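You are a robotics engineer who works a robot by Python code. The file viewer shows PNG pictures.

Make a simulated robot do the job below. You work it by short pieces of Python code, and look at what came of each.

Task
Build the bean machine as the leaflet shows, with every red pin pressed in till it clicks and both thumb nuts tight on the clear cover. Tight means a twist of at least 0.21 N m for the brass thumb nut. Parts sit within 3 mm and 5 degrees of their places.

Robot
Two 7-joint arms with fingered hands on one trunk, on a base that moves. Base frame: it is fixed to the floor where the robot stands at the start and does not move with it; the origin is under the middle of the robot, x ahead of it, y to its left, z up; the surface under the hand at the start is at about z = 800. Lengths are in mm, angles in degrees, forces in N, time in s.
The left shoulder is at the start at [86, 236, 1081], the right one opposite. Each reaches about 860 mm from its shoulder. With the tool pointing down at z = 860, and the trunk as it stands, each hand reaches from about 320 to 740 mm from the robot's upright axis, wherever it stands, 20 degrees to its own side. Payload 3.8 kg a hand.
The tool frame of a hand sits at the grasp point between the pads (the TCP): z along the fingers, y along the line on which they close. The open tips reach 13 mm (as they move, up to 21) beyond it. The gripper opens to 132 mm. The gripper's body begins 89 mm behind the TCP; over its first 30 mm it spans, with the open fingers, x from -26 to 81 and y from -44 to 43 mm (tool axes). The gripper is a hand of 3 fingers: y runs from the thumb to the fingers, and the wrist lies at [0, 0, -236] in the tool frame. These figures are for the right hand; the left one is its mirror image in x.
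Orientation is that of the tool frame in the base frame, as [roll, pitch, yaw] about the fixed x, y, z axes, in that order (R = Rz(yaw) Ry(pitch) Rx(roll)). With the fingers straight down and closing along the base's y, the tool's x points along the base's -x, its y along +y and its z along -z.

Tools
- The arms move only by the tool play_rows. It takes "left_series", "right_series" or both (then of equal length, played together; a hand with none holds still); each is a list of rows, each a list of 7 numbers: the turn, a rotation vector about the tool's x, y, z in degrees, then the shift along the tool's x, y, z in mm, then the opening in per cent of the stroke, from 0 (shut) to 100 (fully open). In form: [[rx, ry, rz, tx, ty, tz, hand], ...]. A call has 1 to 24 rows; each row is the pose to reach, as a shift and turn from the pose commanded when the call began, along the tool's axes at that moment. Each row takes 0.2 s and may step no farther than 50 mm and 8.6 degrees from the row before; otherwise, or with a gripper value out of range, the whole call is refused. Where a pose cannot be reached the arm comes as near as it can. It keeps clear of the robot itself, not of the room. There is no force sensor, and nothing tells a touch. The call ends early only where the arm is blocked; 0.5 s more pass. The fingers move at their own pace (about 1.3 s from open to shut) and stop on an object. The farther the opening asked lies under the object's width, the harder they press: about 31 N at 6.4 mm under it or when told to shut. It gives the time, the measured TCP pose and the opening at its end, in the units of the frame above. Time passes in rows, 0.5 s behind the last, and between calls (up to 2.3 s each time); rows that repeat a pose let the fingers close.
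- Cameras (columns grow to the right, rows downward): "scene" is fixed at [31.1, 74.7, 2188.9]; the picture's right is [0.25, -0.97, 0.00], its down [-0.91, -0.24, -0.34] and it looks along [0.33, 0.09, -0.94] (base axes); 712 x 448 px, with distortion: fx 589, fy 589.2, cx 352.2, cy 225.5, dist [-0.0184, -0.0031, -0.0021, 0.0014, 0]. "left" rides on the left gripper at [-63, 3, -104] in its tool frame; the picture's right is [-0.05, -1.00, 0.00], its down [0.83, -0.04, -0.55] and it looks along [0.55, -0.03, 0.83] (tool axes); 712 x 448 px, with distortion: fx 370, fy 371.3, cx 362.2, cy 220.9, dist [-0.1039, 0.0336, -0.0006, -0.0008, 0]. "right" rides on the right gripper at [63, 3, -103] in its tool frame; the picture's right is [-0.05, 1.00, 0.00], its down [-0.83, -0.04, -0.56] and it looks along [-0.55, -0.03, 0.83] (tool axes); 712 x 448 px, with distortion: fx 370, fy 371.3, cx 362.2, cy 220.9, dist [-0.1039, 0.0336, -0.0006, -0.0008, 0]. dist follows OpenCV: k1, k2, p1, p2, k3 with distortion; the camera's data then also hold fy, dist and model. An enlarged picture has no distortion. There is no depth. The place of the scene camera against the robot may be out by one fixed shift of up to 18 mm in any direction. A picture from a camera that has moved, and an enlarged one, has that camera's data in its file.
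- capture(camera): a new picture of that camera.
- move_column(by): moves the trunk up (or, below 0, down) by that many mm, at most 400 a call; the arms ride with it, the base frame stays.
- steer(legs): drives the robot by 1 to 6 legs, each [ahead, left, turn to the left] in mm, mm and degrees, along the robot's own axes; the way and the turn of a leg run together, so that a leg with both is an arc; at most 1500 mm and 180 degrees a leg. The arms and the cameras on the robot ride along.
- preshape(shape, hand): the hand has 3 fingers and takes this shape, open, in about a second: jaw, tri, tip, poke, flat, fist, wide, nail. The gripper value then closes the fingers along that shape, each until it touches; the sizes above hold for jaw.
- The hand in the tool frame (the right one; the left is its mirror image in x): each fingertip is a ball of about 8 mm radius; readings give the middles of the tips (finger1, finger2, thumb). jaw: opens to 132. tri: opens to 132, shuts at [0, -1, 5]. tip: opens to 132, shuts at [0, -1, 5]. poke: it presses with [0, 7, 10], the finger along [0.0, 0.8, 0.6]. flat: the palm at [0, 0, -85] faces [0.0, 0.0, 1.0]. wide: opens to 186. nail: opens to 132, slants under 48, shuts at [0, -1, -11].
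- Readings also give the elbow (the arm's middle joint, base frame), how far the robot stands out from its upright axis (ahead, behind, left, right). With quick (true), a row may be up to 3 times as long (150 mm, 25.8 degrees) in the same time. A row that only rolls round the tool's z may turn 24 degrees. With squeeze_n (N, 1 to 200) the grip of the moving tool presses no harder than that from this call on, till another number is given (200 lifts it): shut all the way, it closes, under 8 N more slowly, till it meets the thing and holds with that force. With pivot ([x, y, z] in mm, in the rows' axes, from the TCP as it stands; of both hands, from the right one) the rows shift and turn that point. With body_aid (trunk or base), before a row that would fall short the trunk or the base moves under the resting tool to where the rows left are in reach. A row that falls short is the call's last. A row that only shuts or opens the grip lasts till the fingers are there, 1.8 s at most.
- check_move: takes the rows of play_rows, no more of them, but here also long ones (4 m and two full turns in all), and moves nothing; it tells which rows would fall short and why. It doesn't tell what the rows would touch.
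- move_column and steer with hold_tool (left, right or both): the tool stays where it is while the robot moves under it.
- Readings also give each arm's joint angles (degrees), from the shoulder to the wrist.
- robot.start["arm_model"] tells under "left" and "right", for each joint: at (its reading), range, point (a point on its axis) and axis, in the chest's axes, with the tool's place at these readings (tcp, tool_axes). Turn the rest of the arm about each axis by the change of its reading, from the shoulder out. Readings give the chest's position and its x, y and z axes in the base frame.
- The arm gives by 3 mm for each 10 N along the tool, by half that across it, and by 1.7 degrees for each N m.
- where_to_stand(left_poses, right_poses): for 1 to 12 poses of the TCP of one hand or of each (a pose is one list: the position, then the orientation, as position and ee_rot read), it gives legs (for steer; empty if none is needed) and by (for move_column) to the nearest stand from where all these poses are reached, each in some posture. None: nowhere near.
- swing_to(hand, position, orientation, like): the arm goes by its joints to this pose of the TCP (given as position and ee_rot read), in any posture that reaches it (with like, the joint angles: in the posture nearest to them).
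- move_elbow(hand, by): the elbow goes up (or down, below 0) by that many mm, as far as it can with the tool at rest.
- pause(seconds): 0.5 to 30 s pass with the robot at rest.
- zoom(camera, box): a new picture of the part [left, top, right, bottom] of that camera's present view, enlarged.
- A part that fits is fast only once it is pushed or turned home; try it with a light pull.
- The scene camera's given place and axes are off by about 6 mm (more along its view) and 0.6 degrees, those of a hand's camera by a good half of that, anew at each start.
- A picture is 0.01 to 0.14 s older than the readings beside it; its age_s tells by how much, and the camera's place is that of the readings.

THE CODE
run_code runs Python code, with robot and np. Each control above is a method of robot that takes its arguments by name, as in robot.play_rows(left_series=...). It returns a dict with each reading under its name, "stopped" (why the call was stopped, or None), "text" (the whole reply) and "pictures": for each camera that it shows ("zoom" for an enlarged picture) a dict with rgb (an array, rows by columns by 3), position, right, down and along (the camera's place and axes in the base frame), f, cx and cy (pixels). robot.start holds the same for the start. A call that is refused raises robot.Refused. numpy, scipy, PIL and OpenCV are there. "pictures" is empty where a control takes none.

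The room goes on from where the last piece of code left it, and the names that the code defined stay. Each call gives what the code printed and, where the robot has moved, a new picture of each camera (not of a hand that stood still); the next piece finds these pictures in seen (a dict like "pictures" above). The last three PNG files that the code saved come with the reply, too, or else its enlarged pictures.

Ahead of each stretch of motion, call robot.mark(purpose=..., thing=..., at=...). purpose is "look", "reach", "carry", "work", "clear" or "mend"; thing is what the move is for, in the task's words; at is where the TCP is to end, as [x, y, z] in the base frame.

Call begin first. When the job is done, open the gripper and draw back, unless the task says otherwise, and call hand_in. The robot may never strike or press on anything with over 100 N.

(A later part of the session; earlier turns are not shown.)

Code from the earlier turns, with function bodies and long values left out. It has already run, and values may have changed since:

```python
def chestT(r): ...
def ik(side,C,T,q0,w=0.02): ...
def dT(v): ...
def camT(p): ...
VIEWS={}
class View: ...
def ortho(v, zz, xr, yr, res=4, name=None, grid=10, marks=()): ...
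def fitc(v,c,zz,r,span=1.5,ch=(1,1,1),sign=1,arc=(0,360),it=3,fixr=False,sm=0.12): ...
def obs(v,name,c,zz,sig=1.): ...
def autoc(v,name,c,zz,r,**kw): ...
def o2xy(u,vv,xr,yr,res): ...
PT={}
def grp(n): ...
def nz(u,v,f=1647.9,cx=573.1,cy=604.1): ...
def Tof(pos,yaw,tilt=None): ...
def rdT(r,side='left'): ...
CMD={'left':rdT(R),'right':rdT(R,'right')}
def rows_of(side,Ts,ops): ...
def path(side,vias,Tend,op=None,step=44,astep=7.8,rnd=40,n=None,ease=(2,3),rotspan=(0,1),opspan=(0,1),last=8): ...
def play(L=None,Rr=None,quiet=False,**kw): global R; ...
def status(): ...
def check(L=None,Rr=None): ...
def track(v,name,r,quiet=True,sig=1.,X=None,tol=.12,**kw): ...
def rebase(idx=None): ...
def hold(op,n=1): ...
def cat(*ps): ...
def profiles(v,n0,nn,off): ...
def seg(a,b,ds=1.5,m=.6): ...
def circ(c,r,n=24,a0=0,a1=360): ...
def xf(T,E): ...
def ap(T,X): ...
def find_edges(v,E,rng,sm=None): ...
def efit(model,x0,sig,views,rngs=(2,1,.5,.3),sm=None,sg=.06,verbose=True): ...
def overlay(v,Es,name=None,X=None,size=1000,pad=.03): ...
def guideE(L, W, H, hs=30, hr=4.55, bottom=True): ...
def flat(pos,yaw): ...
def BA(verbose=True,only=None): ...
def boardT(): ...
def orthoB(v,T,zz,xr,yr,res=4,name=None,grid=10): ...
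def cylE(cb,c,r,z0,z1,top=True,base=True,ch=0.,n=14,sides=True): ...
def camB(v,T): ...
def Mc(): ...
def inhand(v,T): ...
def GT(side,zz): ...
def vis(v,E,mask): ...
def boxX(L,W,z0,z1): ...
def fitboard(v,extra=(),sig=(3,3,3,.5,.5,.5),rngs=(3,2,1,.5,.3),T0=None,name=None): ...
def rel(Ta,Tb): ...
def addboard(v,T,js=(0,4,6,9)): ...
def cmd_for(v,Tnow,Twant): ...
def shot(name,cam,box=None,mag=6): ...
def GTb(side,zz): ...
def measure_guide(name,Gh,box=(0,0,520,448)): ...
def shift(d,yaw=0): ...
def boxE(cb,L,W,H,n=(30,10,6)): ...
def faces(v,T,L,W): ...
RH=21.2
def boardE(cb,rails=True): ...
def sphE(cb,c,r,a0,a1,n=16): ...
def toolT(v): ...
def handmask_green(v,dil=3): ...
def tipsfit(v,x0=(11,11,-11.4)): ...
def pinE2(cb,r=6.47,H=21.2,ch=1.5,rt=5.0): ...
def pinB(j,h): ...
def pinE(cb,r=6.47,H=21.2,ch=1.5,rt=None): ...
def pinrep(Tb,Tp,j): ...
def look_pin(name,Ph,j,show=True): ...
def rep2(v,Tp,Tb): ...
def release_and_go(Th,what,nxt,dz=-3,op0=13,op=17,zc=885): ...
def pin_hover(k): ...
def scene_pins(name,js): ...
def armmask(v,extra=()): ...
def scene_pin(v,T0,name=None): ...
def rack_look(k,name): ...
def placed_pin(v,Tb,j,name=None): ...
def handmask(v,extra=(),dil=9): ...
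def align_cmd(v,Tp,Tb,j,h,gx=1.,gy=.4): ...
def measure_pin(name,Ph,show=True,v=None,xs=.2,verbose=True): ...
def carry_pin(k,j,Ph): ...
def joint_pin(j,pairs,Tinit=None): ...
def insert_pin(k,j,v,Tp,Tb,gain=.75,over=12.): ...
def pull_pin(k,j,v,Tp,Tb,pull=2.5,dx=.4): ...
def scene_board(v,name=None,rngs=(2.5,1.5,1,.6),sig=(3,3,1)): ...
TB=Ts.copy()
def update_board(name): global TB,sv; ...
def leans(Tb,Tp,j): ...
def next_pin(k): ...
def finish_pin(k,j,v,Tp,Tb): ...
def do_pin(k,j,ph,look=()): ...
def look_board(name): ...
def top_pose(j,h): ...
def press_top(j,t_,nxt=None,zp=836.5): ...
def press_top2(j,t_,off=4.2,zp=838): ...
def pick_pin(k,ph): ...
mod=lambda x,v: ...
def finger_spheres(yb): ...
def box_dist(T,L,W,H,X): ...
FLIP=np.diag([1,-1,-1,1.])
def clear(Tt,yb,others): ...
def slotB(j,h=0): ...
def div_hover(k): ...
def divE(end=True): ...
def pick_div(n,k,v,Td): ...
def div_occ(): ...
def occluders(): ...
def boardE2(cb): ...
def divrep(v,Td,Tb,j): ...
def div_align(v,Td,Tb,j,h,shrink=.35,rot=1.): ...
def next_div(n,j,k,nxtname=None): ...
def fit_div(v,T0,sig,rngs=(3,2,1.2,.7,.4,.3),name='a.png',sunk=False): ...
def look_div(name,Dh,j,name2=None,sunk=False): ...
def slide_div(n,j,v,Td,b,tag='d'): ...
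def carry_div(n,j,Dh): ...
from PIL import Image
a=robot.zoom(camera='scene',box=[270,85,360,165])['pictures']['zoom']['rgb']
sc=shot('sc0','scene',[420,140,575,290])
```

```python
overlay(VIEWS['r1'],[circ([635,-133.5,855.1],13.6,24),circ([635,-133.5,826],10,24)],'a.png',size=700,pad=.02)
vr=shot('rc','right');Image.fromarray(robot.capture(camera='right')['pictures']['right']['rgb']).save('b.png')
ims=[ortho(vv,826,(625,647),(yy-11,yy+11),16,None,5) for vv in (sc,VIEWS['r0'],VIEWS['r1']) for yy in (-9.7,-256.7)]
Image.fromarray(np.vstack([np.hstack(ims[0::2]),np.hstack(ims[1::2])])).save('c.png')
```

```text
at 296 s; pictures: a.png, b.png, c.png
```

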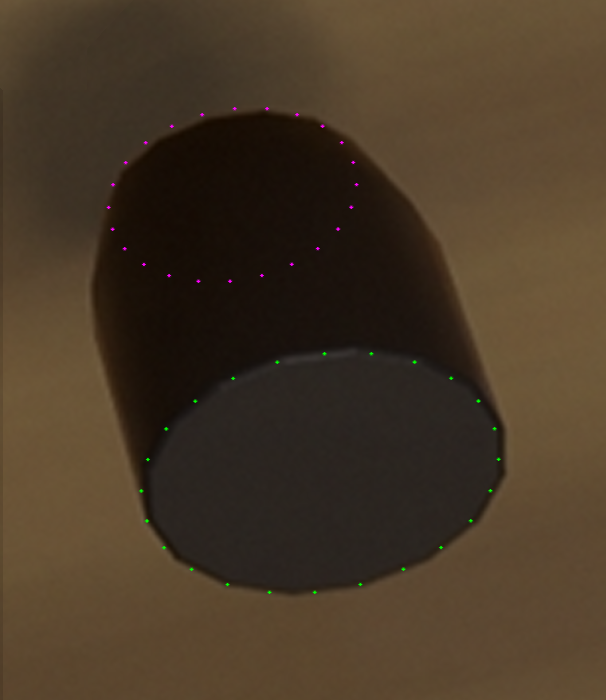

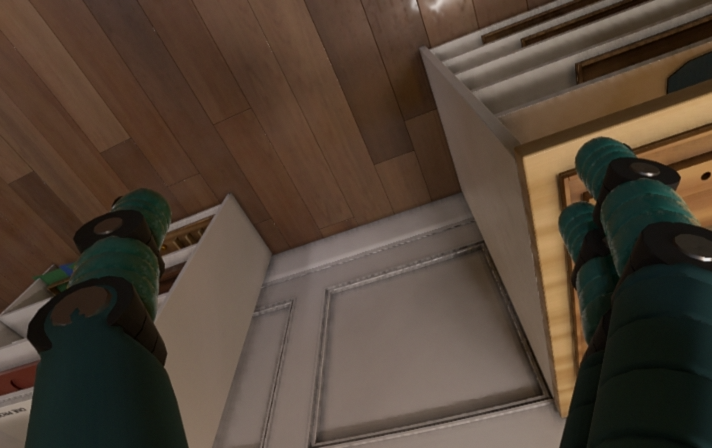

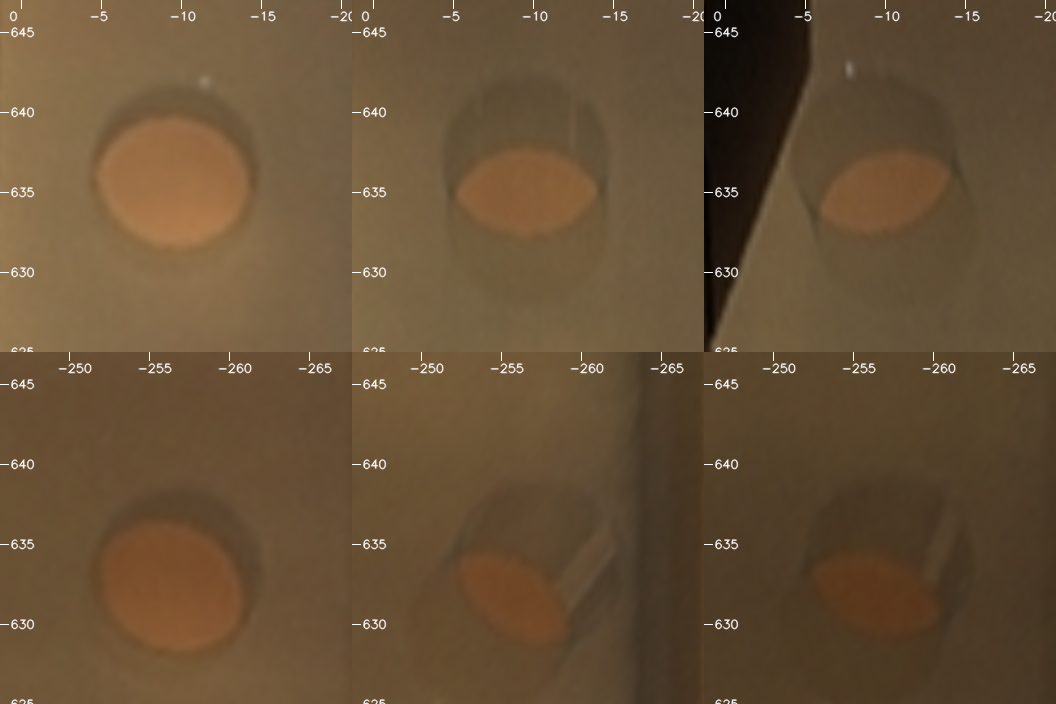

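```python
def lensE(c,r,th,cb,n=10):
    """edges of the see-through lens of a hole (top circle near arc, bottom circle far arc), cover frame"""
    d=np.array(cb[:2])-np.array(c[:2]);a=np.degrees(np.arctan2(d[1],d[0]));off=th*np.linalg.norm(d)/(cb[2]+th/2);b=np.degrees(np.arccos(min(.99,off/2/r)))*.8
    return np.vstack([circ([c[0],c[1],0],r,n,a-b,a+b),circ([c[0],c[1],-th],r,n,a+180-b,a+180+b)])
CV=dict(r=5.1,th=4.5,hy=123.45,L=279.5,W=269.3,kr=13.85,kh=27.8)
def coverE(cb,P=None,knob=True,outline=True,holes=True):
    P=P or CV;E=[]
    if holes: E+=[lensE([0,s_*P['hy']],P['r'],P['th'],cb) for s_ in(1,-1)]
    if knob: E.append(circ([0,0,P['kh']],P['kr'],16))
    if outline:
        l,w=P['L']/2,P['W']/2
        for s_ in(1,-1):
            zz=-P['th'] if s_*cb[1]>w+15 else 0
            if abs(s_*cb[1]-w)>15: E.append(seg([-l,s_*w,zz],[l,s_*w,zz],20,5))
            zz=-P['th'] if s_*cb[0]>l else 0
            E.append(seg([s_*l,-w,zz],[s_*l,w,zz],20,5))
    return np.vstack(E)
T0=flat([635.0,-133.2,827.3],-.7);keys=['r','th','hy','L','W','kr','kh']
def mod(x,v):
    P={k:CV[k]+d for k,d in zip(keys,x[4:])};return xf(T0@dT([x[0],x[1],x[2],0,0,x[3]]),coverE(camB(v,T0),P))
x,sd=efit(mod,np.zeros(11),[2,2,1,.5,.3,.5,.5,2,2,.5,1],[sc,VIEWS['r0'],VIEWS['r1']],rngs=(1.5,1,.7,.5),sg=.12)
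print({k:round(CV[k]+d,2) for k,d in zip(keys,x[4:])});TC=T0@dT([x[0],x[1],x[2],0,0,x[3]]);print(rel(np.eye(4),TC))
overlay(sc,[mod(x,sc)],'a.png',size=1200,pad=.005)
```

```text
efit [-0.51  0.09 -0.21 -0.07 -0.21 -0.28  0.11  0.37  0.97  0.09  0.55] +- [0.06 0.03 0.08 0.01 0.05 0.13 0.05 0.1  0.08 0.06 0.1 ] med 0.049 inl 294/408
{'r': np.float64(4.89), 'th': np.float64(4.22), 'hy': np.float64(123.56), 'L': np.float64(279.87), 'W': np.float64(270.27), 'kr': np.float64(13.94), 'kh': np.float64(28.35)}
[ 634.5  -133.1   827.09    0.      0.     -0.77]
at 296 s; pictures: a.png
```

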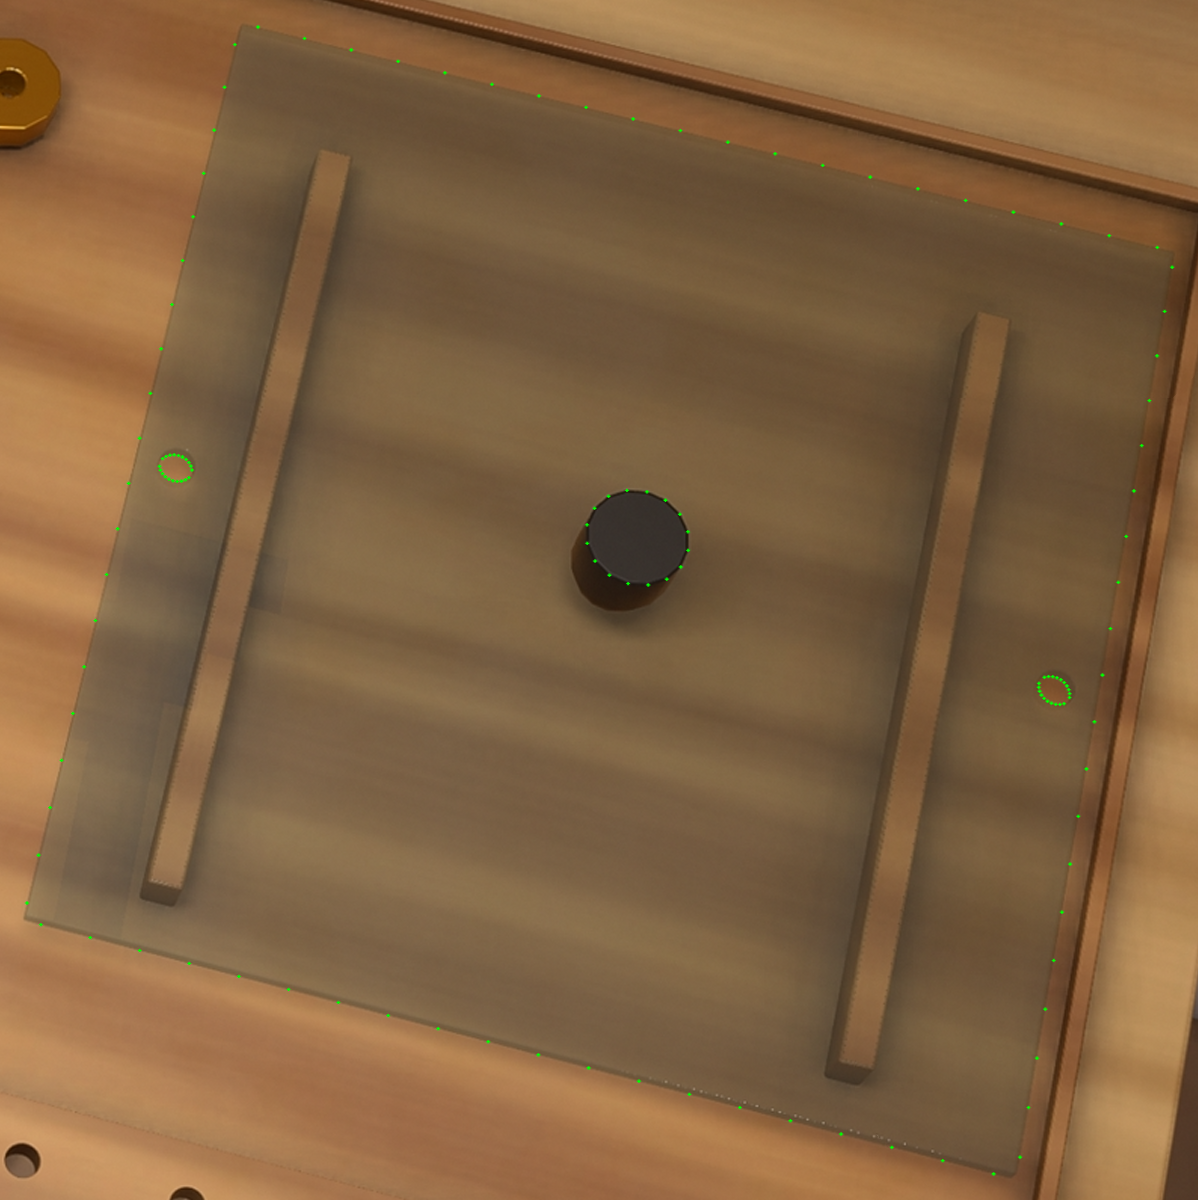

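```python
CV.update(r=4.95,th=4.2,hy=123.5,L=279.9,W=270.1,kr=13.94,kh=28.3)
Th=Tof([TC[0,3],TC[1,3]+1.0,874],179.25);c=CMD['left'][:3,3]
p=path('left',[[c[0],c[1],905],[Th[0,3]-8,Th[1,3]+22,905]],Th,op=32,rnd=30,ease=(2,3),opspan=(.2,.8));check(p);print(len(p[0]))
next_div(4,3,None)
robot.mark(purpose='reach',thing='knob of the clear cover',at=Th[:3,3].tolist());c=CMD['left'][:3,3]
play(path('left',[[c[0],c[1],905],[Th[0,3]-8,Th[1,3]+22,905]],Th,op=32,rnd=30,ease=(2,3),opspan=(.2,.8)))
update_board('sbd4');Image.fromarray(orthoB(sv,TB,21,(-150,150),(-150,150),4,None,20)).save('a.png')
```

```text
every row is in reach
left fingertips at the last pose, as now bent (base frame): [[648.0, -121.0, 870.0], [624.0, -122.0, 869.0], [636.0, -142.0, 871.0]]
18
t 301.1 cmd [ 634.5 -132.1  874. ] rd-cmd [ 2.2  0.2 -0.6] [-0.   -0.1   0.05] w 42.4 tips [[-12.0, 29.0, 5.7], [12.1, 28.9, 5.3], [-0.4, -29.3, 4.1]] q [109, 35, -63, 55, -98, 97, -28]
efit [-0.03 -0.01  0.  ] +- [0.04 0.02 0.01] med 0.082 inl 146/221
board moved [-0.03 -0.01  0.  ]
at 301 s; pictures: scene, left, a.png
```

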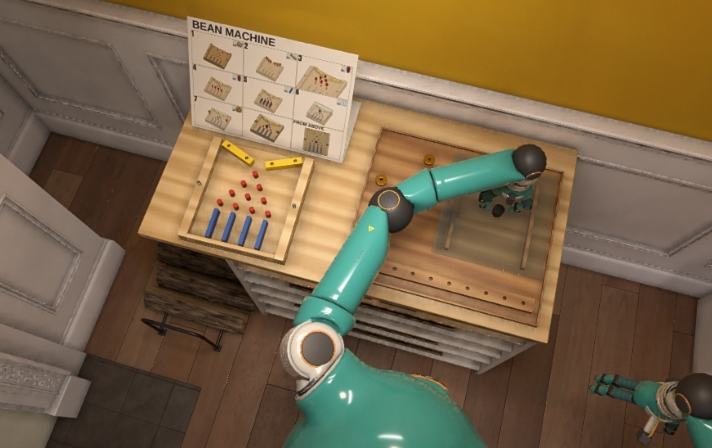

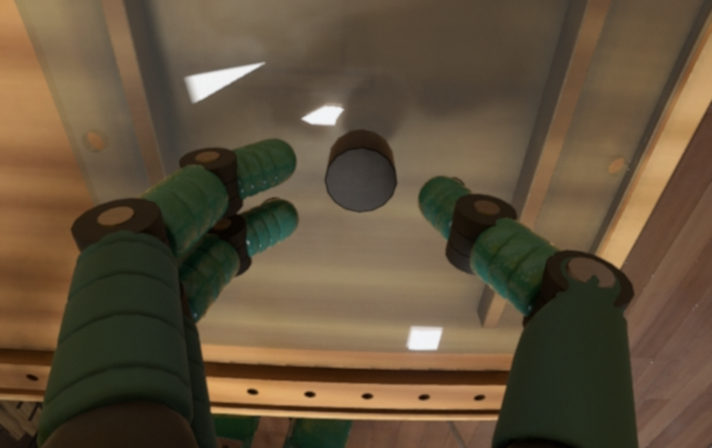

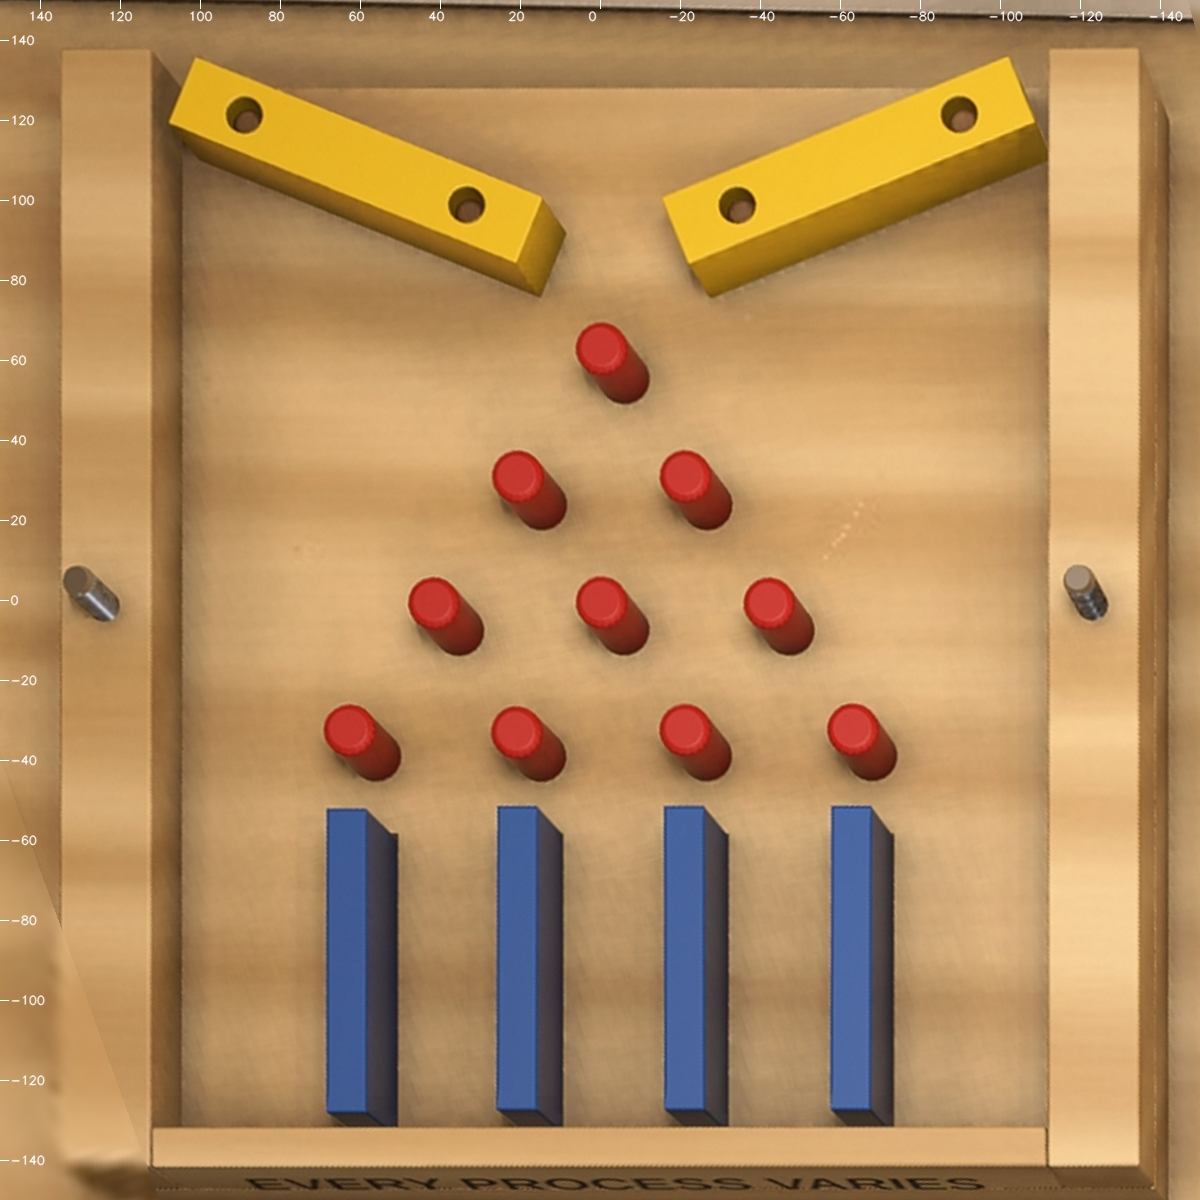

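```python
def shot_cover(name,Tc):
    v=shot(name,'left',[300,110,420,260],4)
    for s_ in(1,-1):
        u=v.px(ap(Tc(v),[[0,s_*123.5,-2]]))[0];x0=float(np.clip(u[0]-59,0,712-119));y0=float(np.clip(u[1]-37,0,448-75));v.add([x0,y0,x0+119,y0+75])
    return v
def fit_cover(v,T0,sig,rngs=(3,2,1,.6,.4),name='a.png',outline=True):
    E=coverE(camB(v,T0),outline=outline);E=E[vis(v,xf(T0,E),handmask_green(v))]
    x,sd=efit(lambda x,v:xf(T0@dT(x),E),np.zeros(6),sig,[v],rngs=rngs,sg=.08);T=T0@dT(x)
    if name: overlay(v,[xf(T,E)],name,size=1500)
    print('cover in hand',rel(FLIP,inhand(v,T)));return T
v=shot_cover('ck',lambda v:TC);Tc=fit_cover(v,TC,[3,3,3,.6,.6,.6],rngs=(4,3,2,1,.6,.4))
```

```text
efit [-0.5   0.35 -0.38 -0.07  0.03  0.01] +- [0.05 0.05 0.04 0.03 0.15 0.03] med 0.027 inl 60/88
cover in hand [  1.7    2.   -45.72  -0.06   0.09 179.94]
at 301 s; pictures: a.png
```

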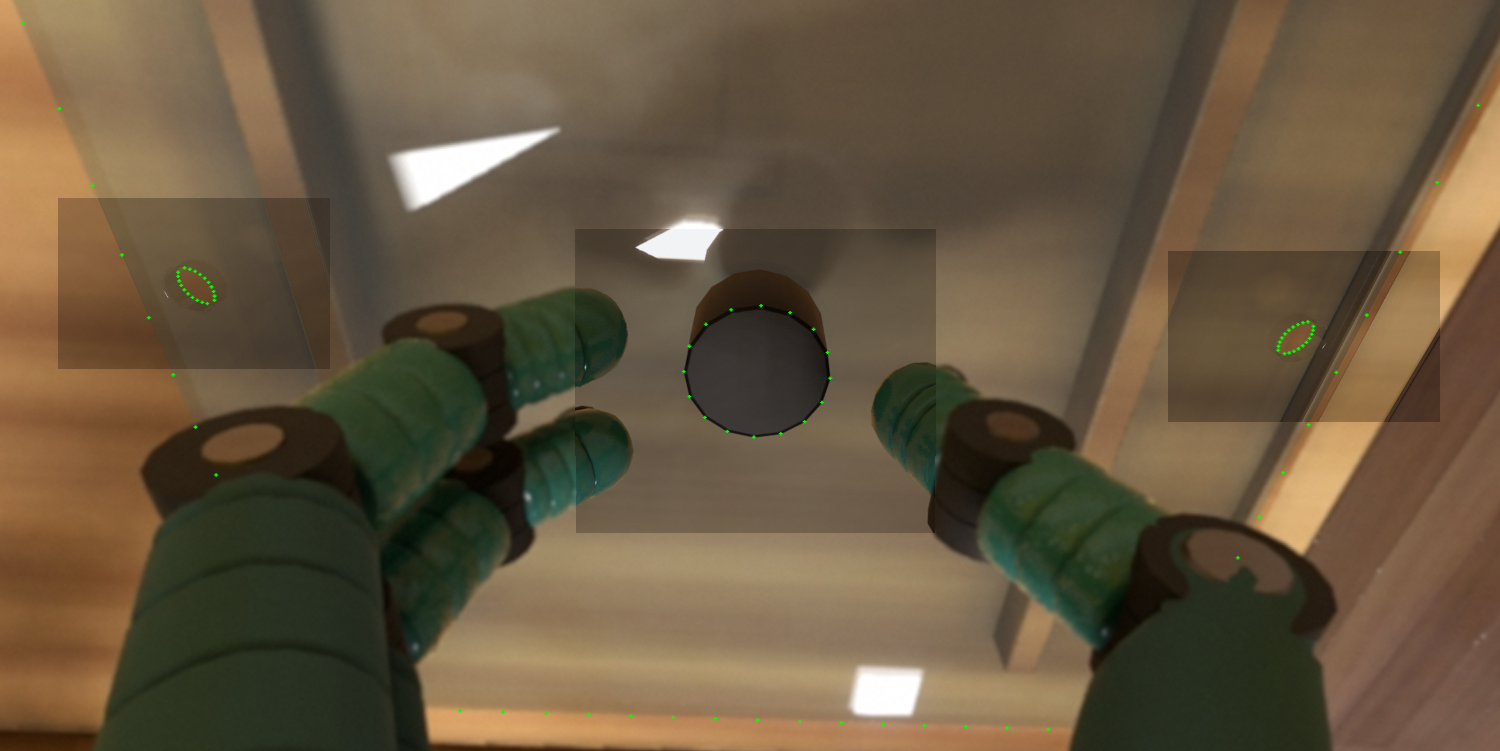

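```python
ph=inhand(v,Tc)[:3,3];Tg=CMD['left']@dT([.7*ph[0],.85*(ph[1]-1.3),ph[2]-23,0,0,0]);print(ph,Tg[:3,3])
robot.mark(purpose='reach',thing='knob of the clear cover',at=Tg[:3,3].tolist())
p=path('left',[[*Tg[:2,3],CMD['left'][2,3]-7]],Tg,n=3,ease=(0,1),rnd=3)
play(cat(p,([Tg],[0])),squeeze_n=20)
Ch=FLIP@dT([0,-1.3,-23,0,0,180])
v=shot_cover('cg',lambda v:TC);Tc=fit_cover(v,Tc,[2,2,2,1,1,1],rngs=(3,2,1,.6,.4));Ch=inhand(v,Tc)
```

```text
[ 1.7  -2.   45.72] [ 633.27 -134.89  851.28]
t 304.0 cmd [ 633.27 -134.89  851.28] rd-cmd [ 1.03 -0.61 -0.58] [-0.   -0.1   0.05] w 21.2 tips [[-11.9, 17.2, 4.5], [11.7, 17.4, 4.7], [-0.1, -19.2, 4.3]] q [107, 34, -64, 55, -99, 95, -28]
efit [ 0.85  0.15  0.33 -0.02 -0.03 -0.05] +- [0.06 0.08 0.04 0.04 0.16 0.03] med 0.023 inl 53/77
cover in hand [ -0.09  -0.4  -22.32  -0.05   0.03 179.94]
at 304 s; pictures: scene, left, a.png
```

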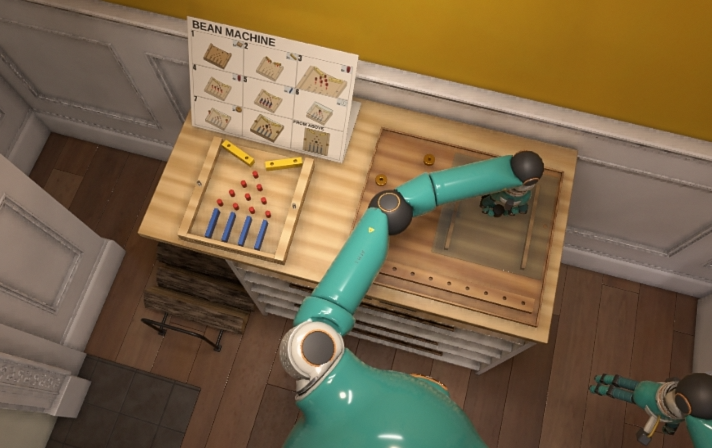

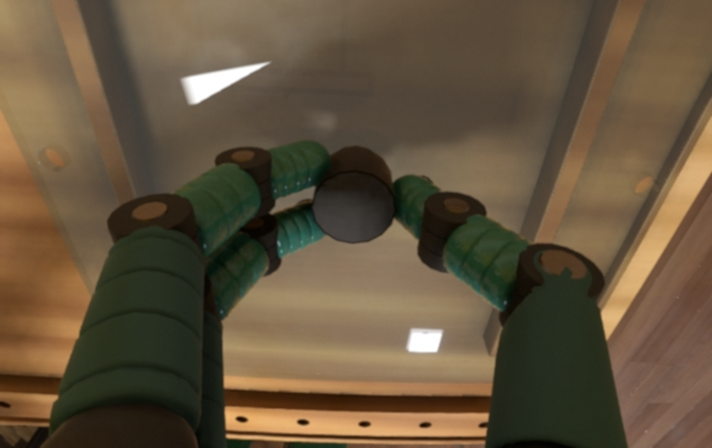

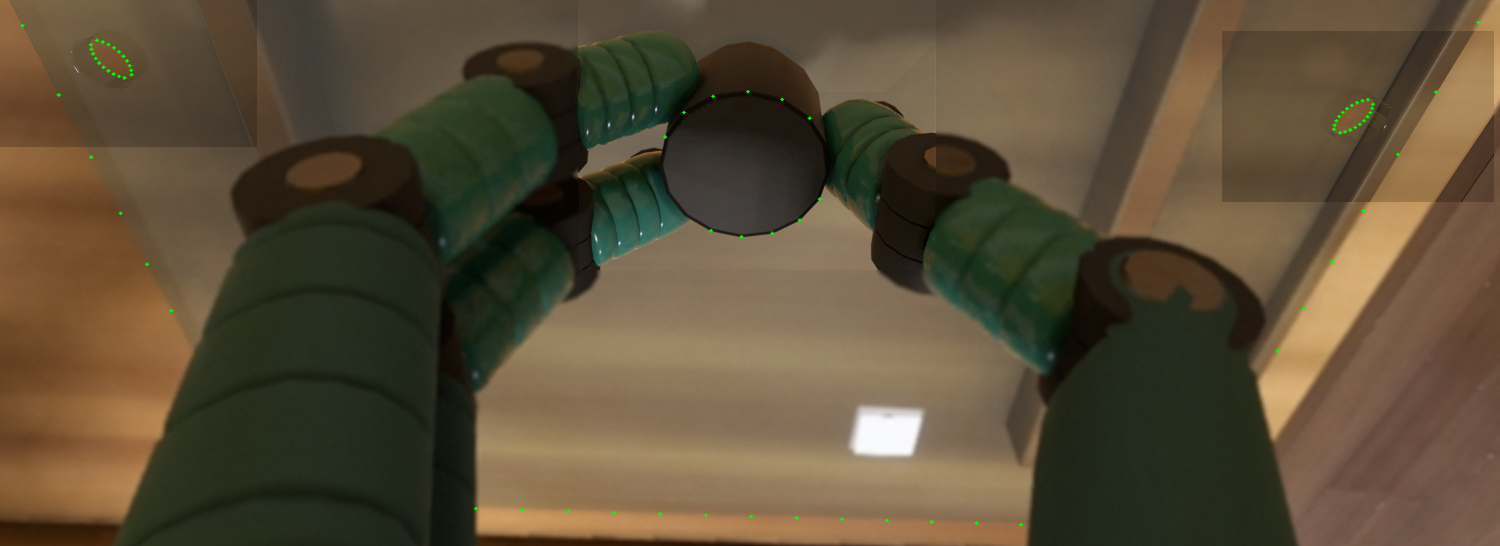

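```python
Th=shift([-6,4,55]);c=CMD['left'][:3,3]
robot.mark(purpose='carry',thing='clear cover',at=(TB@[-1.9,0,0,1])[:2].tolist()+[895.])
play(path('left',[[c[0],c[1],c[2]+35]],Th,rnd=15,n=6,ease=(3,2)))
v=shot_cover('cl',lambda v:toolT(v)@Ch);Tc=fit_cover(v,toolT(v)@Ch,[1.5,1.5,1.5,2,2,2],rngs=(4,3,2,1,.6,.4))
```

```text
t 305.6 cmd [ 627.27 -130.89  906.28] rd-cmd [ 1.73 -0.11  1.32] [-0.1  -0.1   0.05] w 20.1 tips [[-11.9, 17.2, 4.5], [11.7, 17.4, 4.7], [0.2, -19.1, 3.1]] q [111, 36, -62, 57, -96, 100, -26]
efit [ 0.53 -0.44 -0.46 -1.17 -1.25 -0.13] +- [0.06 0.08 0.05 0.04 0.16 0.04] med 0.027 inl 53/76
cover in hand [ -0.62   0.05 -22.78  -1.22  -1.22 179.82]
at 306 s; pictures: scene, left, a.png
```

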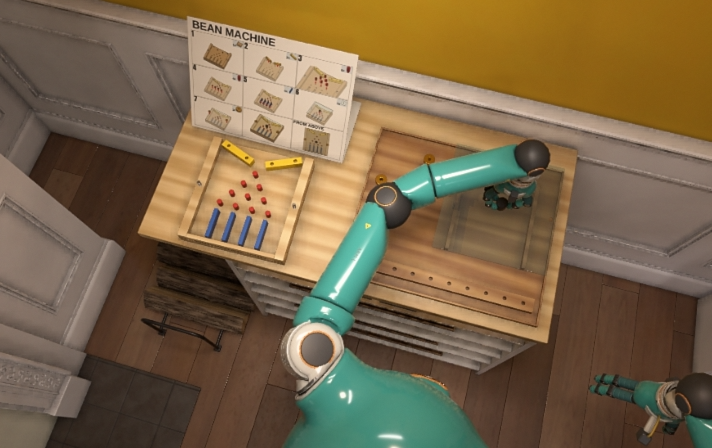

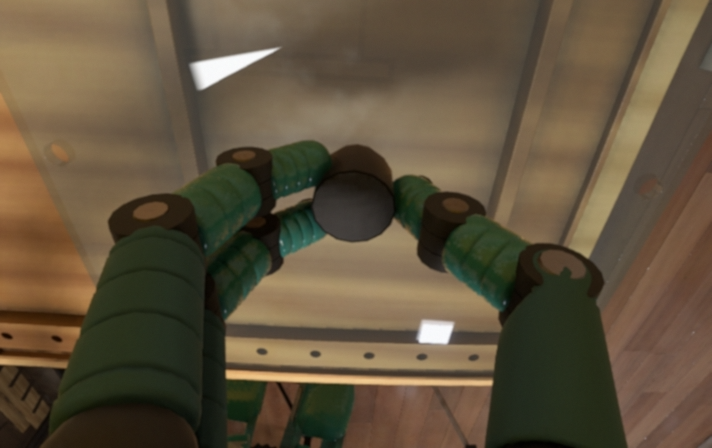

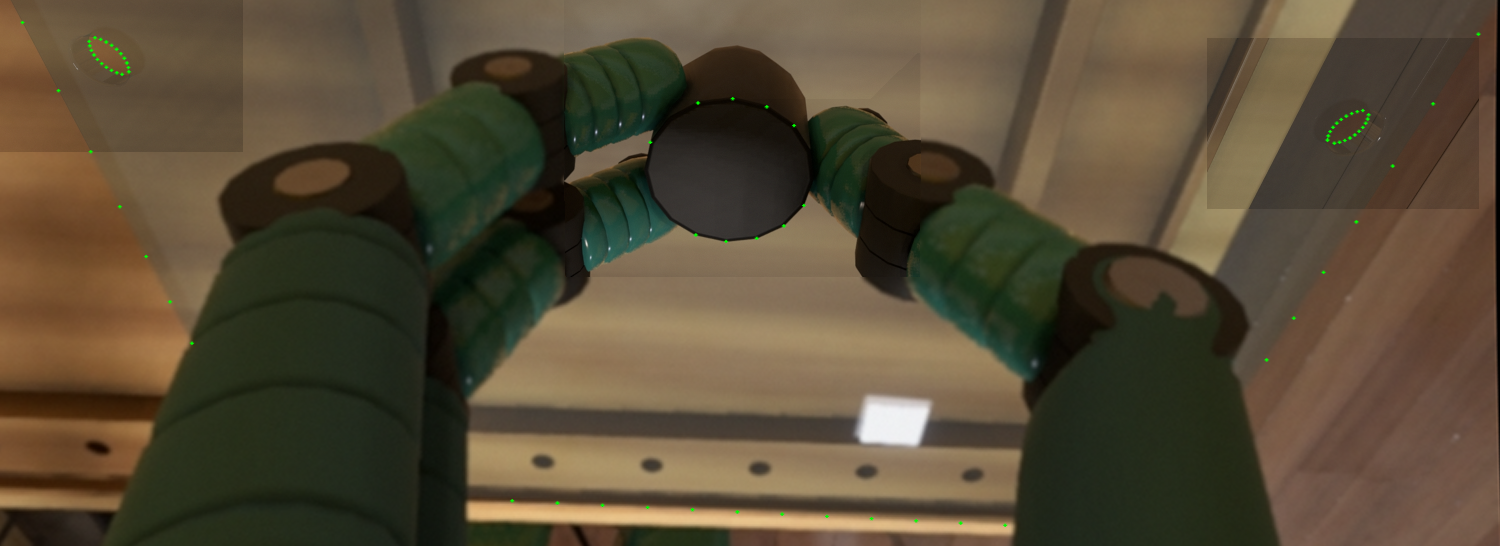

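```python
Ch=inhand(v,Tc)
Th=TB@dT([-1.9,0,41+8+4.2,0,0,0])@np.linalg.inv(Ch);Th[:3,3]+=[-.5,0,2.3];print(rel(np.eye(4),Th))
p=path('left',[[535,80,914],[Th[0,3],Th[1,3]-8,916]],Th,step=40,rnd=110,ease=(4,6));check(p)
print(np.round([T[:3,3] for T in p[0]]).tolist())
```

```text
[ 515.42  478.74  898.68  178.78   -1.22 -179.3 ]
every row is in reach
left fingertips at the last pose, as now bent (base frame): [[528.0, 496.0, 892.0], [504.0, 495.0, 893.0], [516.0, 459.0, 894.0]]
[[624.0, -124.0, 907.0], [618.0, -109.0, 907.0], [608.0, -87.0, 908.0], [596.0, -58.0, 909.0], [580.0, -22.0, 910.0], [565.0, 14.0, 911.0], [553.0, 52.0, 913.0], [543.0, 90.0, 913.0], [536.0, 129.0, 914.0], [531.0, 168.0, 914.0], [529.0, 208.0, 915.0], [527.0, 247.0, 915.0], [525.0, 287.0, 915.0], [523.0, 326.0, 915.0], [521.0, 366.0, 915.0], [519.0, 399.0, 915.0], [518.0, 428.0, 914.0], [517.0, 450.0, 912.0], [516.0, 467.0, 909.0], [515.0, 476.0, 904.0], [515.0, 479.0, 899.0]]
at 306 s; pictures: scene
```

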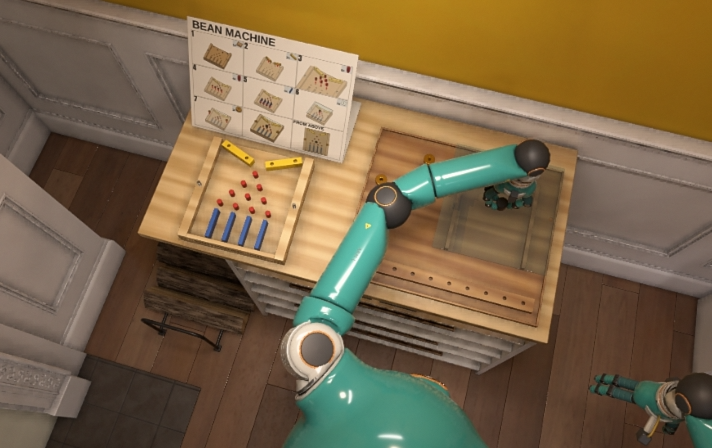

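```python
robot.mark(purpose='carry',thing='clear cover',at=Th[:3,3].tolist())
play(p)
v=shot_cover('cb',lambda v:toolT(v)@Ch)
for s_ in(1,-1):
    u=v.px(ap(TB,[[-1.9,s_*123.45,34]]))[0];x0=float(np.clip(u[0]-59,0,712-119));y0=float(np.clip(u[1]-37,0,448-75));v.add([x0,y0,x0+119,y0+75])
Tc=fit_cover(v,toolT(v)@Ch,[1.5,1.5,1.5,2,2,2],rngs=(3,2,1,.6,.4));print(rel(TB,Tc))
```

```text
t 310.3 cmd [515.42 478.74 898.68] rd-cmd [ 1.68 -0.64 -1.98] [-0.02 -0.22 -0.  ] w 19.7 tips [[-11.9, 17.2, 4.5], [12.0, 16.7, 5.3], [0.2, -19.1, 3.1]] q [72, 128, -72, 96, -62, 70, -84]
efit [ 0.52 -0.14 -0.33 -0.23 -0.12  0.17] +- [0.06 0.09 0.04 0.05 0.16 0.03] med 0.019 inl 54/76
cover in hand [ -1.15   0.19 -23.1   -1.45  -1.34 179.99]
[ 0.53  0.84 51.41 -0.54 -0.31  0.17]
at 310 s; pictures: scene, left, a.png
```

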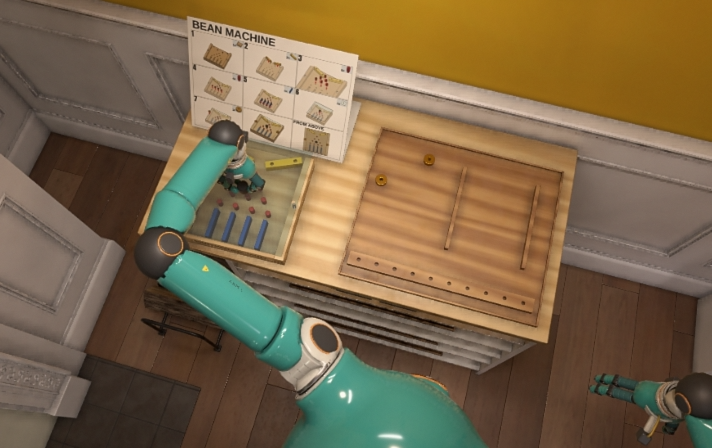

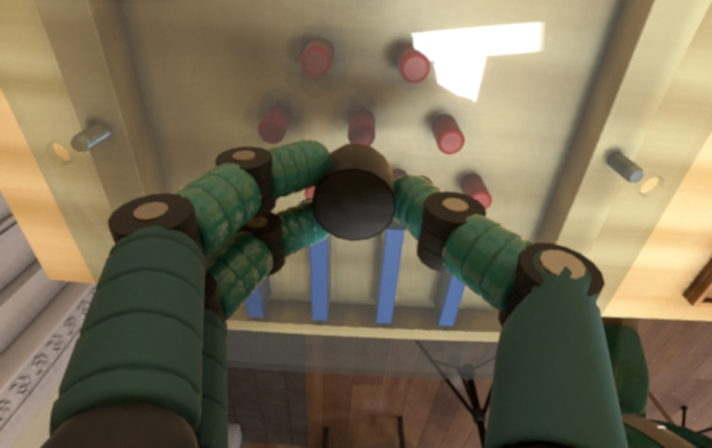

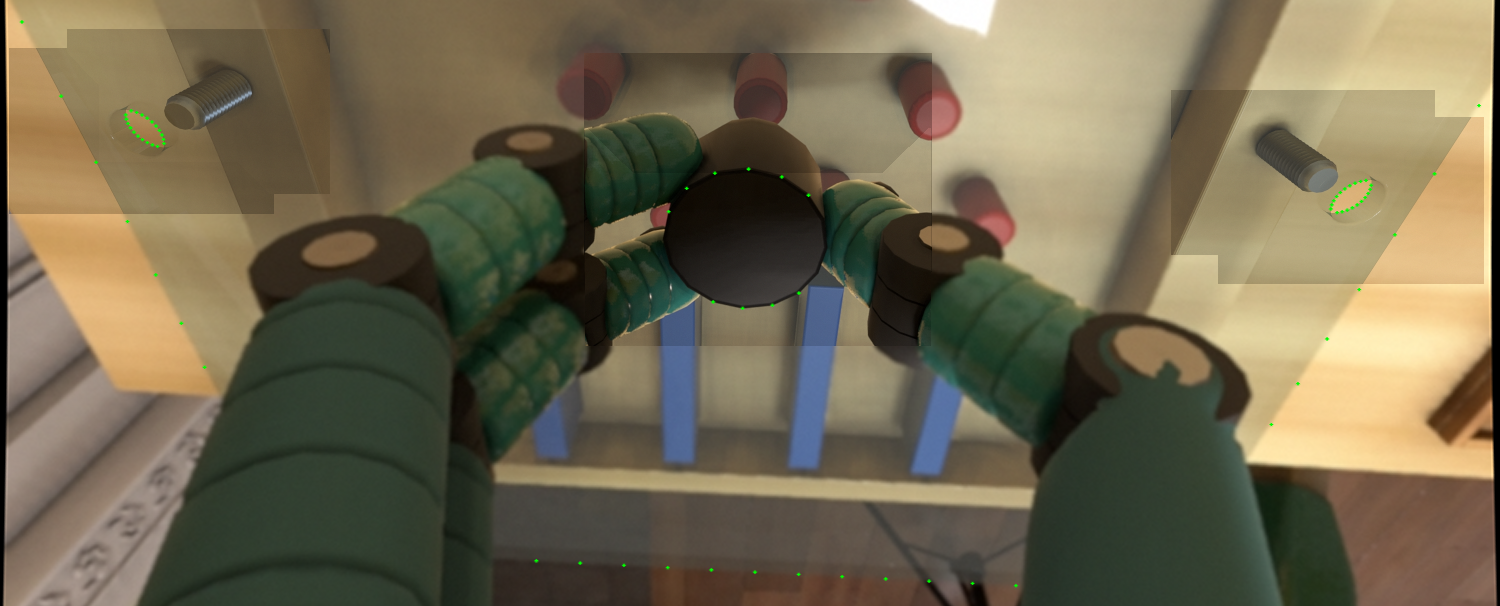

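```python
ST=dict(top=41.,rt=3.1)
def board2E(cb,S=None):
    S=S or ST;E=[]
    for s_ in(1,-1):
        E+=[seg([-130,s_*112.2,RH],[136,s_*112.2,RH],30),seg([-140,s_*134.65,RH],[136,s_*134.65,RH],30),cylE(cb,[-1.9,s_*123.45],3.9,RH+2,39,top=False,base=False),circ([-1.9,s_*123.45,S['top']],S['rt'],12)]
    E+=[seg([-132.2,-110,RH],[-132.2,110,RH],20),seg([-141.7,-130,RH],[-141.7,130,RH],20)]
    return np.vstack(E)
def more_tiles(v):
    for b in ([200,270,378,382],[340,270,518,382],[0,20,178,132],[534,40,712,152]): v.add(b)
more_tiles(v)
def fit_board2(v,T0,name='a.png',free=False):
    cb=camB(v,T0);k=vis(v,xf(T0,board2E(cb)),handmask(v))
    def mod(x,v): return xf(T0@dT(x[:6]),board2E(cb,dict(top=ST['top']+x[6],rt=ST['rt']+x[7]))[k])
    x,sd=efit(mod,np.zeros(8),[3,3,3,.5,.5,.5]+([1,.4] if free else [.01,.01]),[v],rngs=(2.5,1.5,1,.6,.4,.3),sg=.08)
    if name:
        E=mod(x,v);ims=[]
        for s_ in(1,-1):
            c=ap(T0,[[-1.9,s_*123.45,36]])[0];ims.append(overlay(v,[E,xf(Tc,coverE(camB(v,Tc)))],None,X=[c+[14,14,0],c-[14,14,0]],size=700,pad=.04)[:560])
        h=min(i.shape[0] for i in ims);Image.fromarray(np.hstack([i[:h] for i in ims])).save(name)
    return T0@dT(x[:6]),x
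def coverrep(Tc,Tb):
    D=np.linalg.inv(Tb)@Tc;o=np.array([ap(D,[[0,s_*123.5,-4.2]])[0]-[-1.9,s_*123.45,ST['top']] for s_ in(1,-1)]);print('holes off',o[0],o[1],'rot',rel(Tb,Tc)[3:]);return o
Tb,x=fit_board2(v,TB,free=True);o=coverrep(Tc,Tb)
```

```text
efit [ 1.6  -0.39 -0.14 -0.16 -0.07  0.02 -0.55 -0.14] +- [0.03 0.11 0.05 0.09 0.04 0.04 0.07 0.04] med 0.025 inl 83/103
holes off [0.6  1.11 5.53] [1.24 1.02 7.17] rot [-0.38 -0.24  0.15]
at 310 s; pictures: a.png
```

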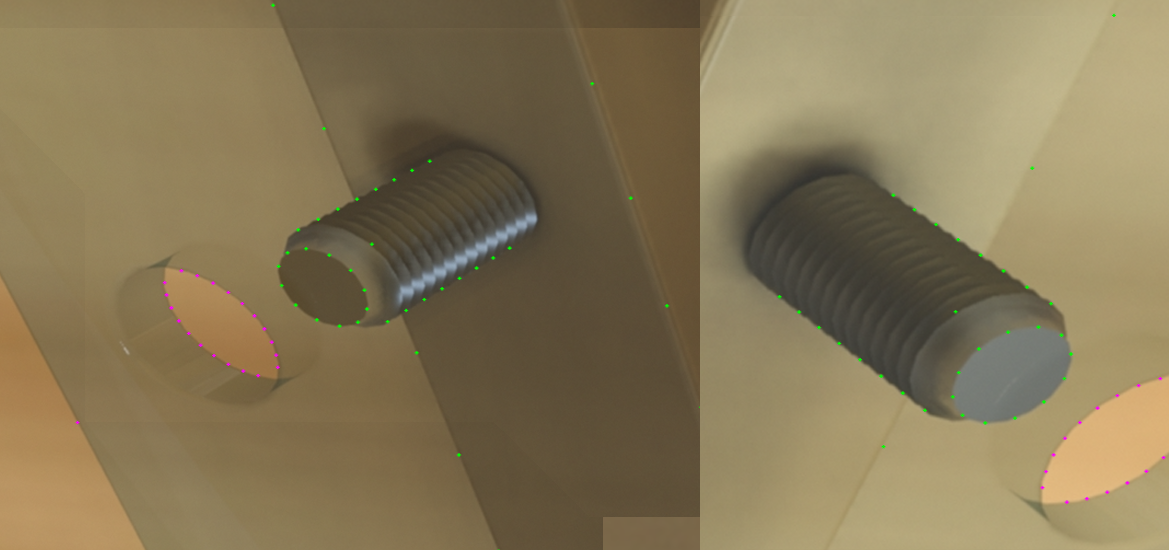

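```python
ST.update(top=40.45,rt=2.96);Ch=inhand(v,Tc)
Tw=Tb@dT([-1.9+.15,.2,ST['top']+4.2+2.5,0,0,0]);T1=cmd_for(v,Tc,Tw);T2=T1.copy();T2[2,3]-=2.5+4.0;print(rel(CMD['left'],T1))
robot.mark(purpose='carry',thing='clear cover onto the studs',at=(T2[:3,3]-[0,0,15]).tolist())
Tm=T1.copy();Tm[2,3]-=3.2
play(([T1,Tm,T2],[0]*3))
def look_cover(name,Ch,Tb0):
    global Tc
    v=shot_cover(name,lambda v:toolT(v)@Ch);more_tiles(v)
    for s_ in(1,-1):
        u=v.px(ap(Tb0,[[-1.9,s_*123.45,34]]))[0];x0=float(np.clip(u[0]-59,0,712-119));y0=float(np.clip(u[1]-37,0,448-75));v.add([x0,y0,x0+119,y0+75])
    Tc=fit_cover(v,toolT(v)@Ch,[1,1,1,1,1,1],rngs=(1.5,1,.6,.4),name='b.png');Tb,x=fit_board2(v,Tb0);v.o=coverrep(Tc,Tb);return v,Tb
v,Tb=look_cover('cb2',Ch,Tb)
```

```text
[ 0.58 -1.13  4.39 -0.38  0.24  0.15]
t 311.2 cmd [514.77 477.7  887.78] rd-cmd [ 1.03 -1.   -1.68] [-0.1   0.14  0.24] w 19.7 tips [[-11.9, 17.2, 4.5], [12.0, 16.7, 5.3], [0.2, -19.1, 3.1]] q [71, 127, -73, 96, -62, 70, -83]
efit [ 0.03  0.01 -0.    0.01  0.08  0.04] +- [0.07 0.09 0.06 0.04 0.03 0.05] med 0.041 inl 42/75
cover in hand [  -1.17    0.19  -23.1    -1.44   -1.25 -179.97]
efit [-0.46 -0.45  1.49  0.06  0.05  0.01  0.   -0.  ] +- [0.03 0.12 0.03 0.09 0.03 0.04 0.01 0.01] med 0.024 inl 87/103
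holes off [-0.82  0.56 -3.98] [ 0.11  0.46 -4.13] rot [0.04 0.55 0.22]
at 311 s; pictures: scene, left, b.png, a.png
```

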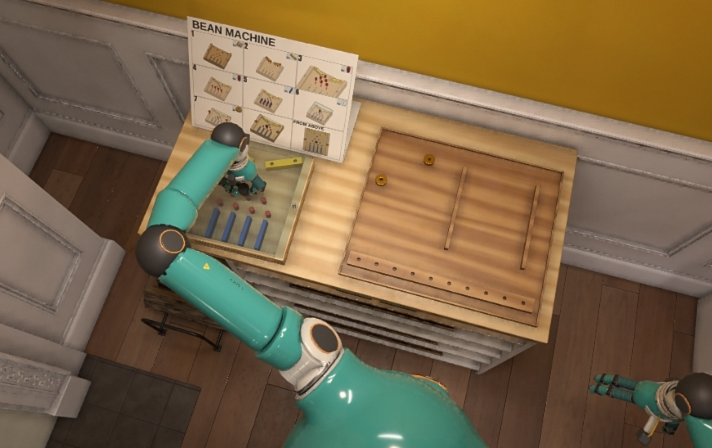

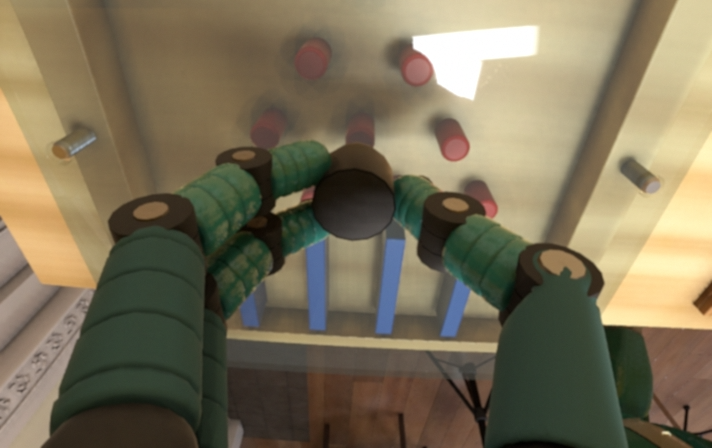

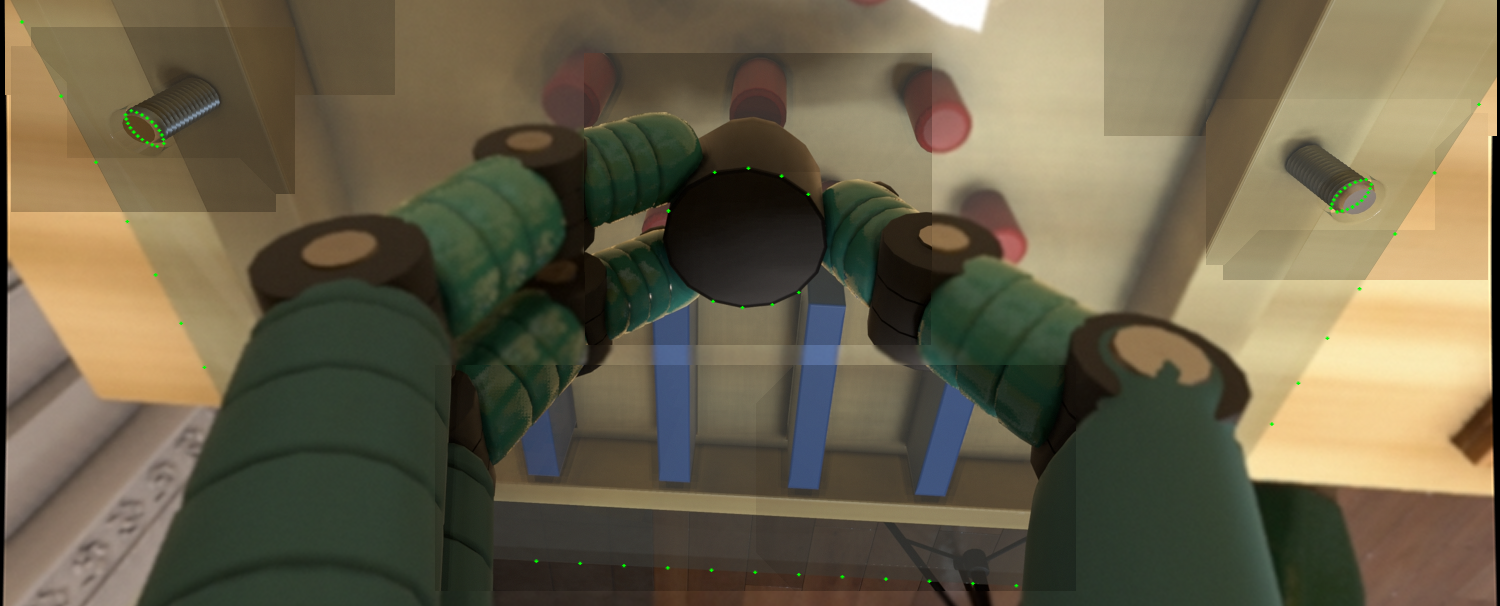

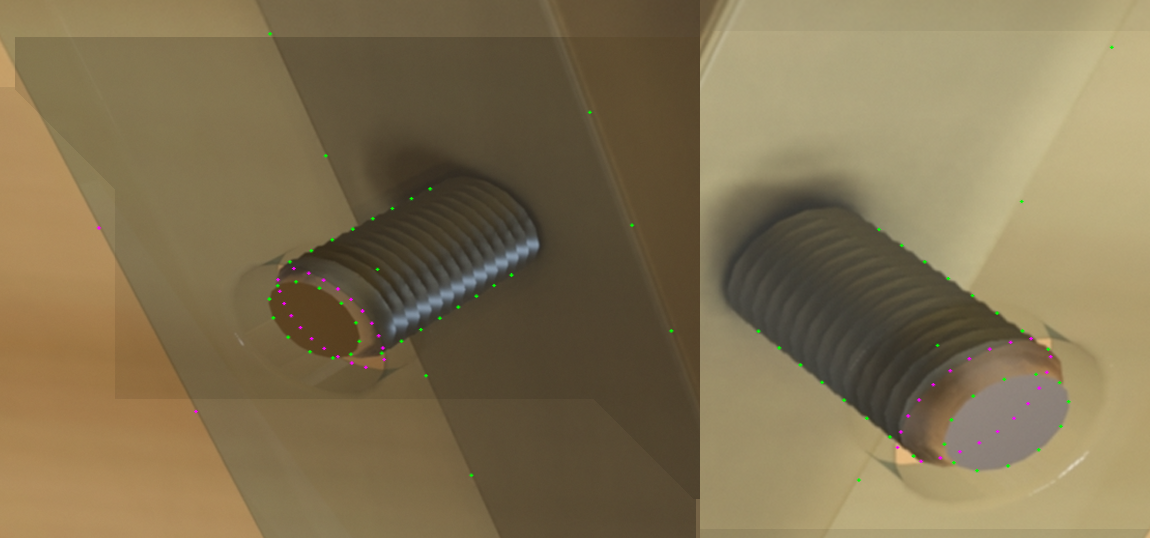

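```python
Tw=Tb@dT([-1.9-.15,.25,RH+4.2-2.6,0,0.1,0.08]);T1=cmd_for(v,Tc,Tw);print(rel(CMD['left'],T1))
robot.mark(purpose='carry',thing='clear cover onto the rails',at=T1[:3,3].tolist())
play(path('left',[],T1,n=5,ease=(1,2)))
v,Tb=look_cover('cb3',Ch,Tb);print(rel(Tb,Tc))
```

```text
[-0.54 -0.7  17.78  0.03 -0.45  0.13]
t 312.4 cmd [514.86 477.5  869.98] rd-cmd [0.84 0.1  0.72] [0.03 0.09 0.38] w 20.0 tips [[-11.9, 17.2, 4.5], [12.0, 16.7, 5.3], [0.0, -17.8, 3.1]] q [70, 126, -74, 97, -63, 66, -82]
efit [-0.07  0.07  0.25 -0.09  0.22  0.11] +- [0.07 0.08 0.05 0.04 0.03 0.05] med 0.052 inl 42/67
cover in hand [  -1.08    0.12  -22.86   -1.54   -1.12 -179.91]
efit [-0.55  0.5  -0.39  0.1  -0.03  0.03  0.   -0.  ] +- [0.03 0.11 0.03 0.07 0.02 0.04 0.01 0.01] med 0.020 inl 95/109
holes off [ -0.84  -0.24 -18.48] [  0.45  -0.34 -18.74] rot [0.06 0.09 0.3 ]
[-2.09 -0.29 26.04  0.06  0.09  0.3 ]
at 312 s; pictures: scene, left, b.png, a.png
```

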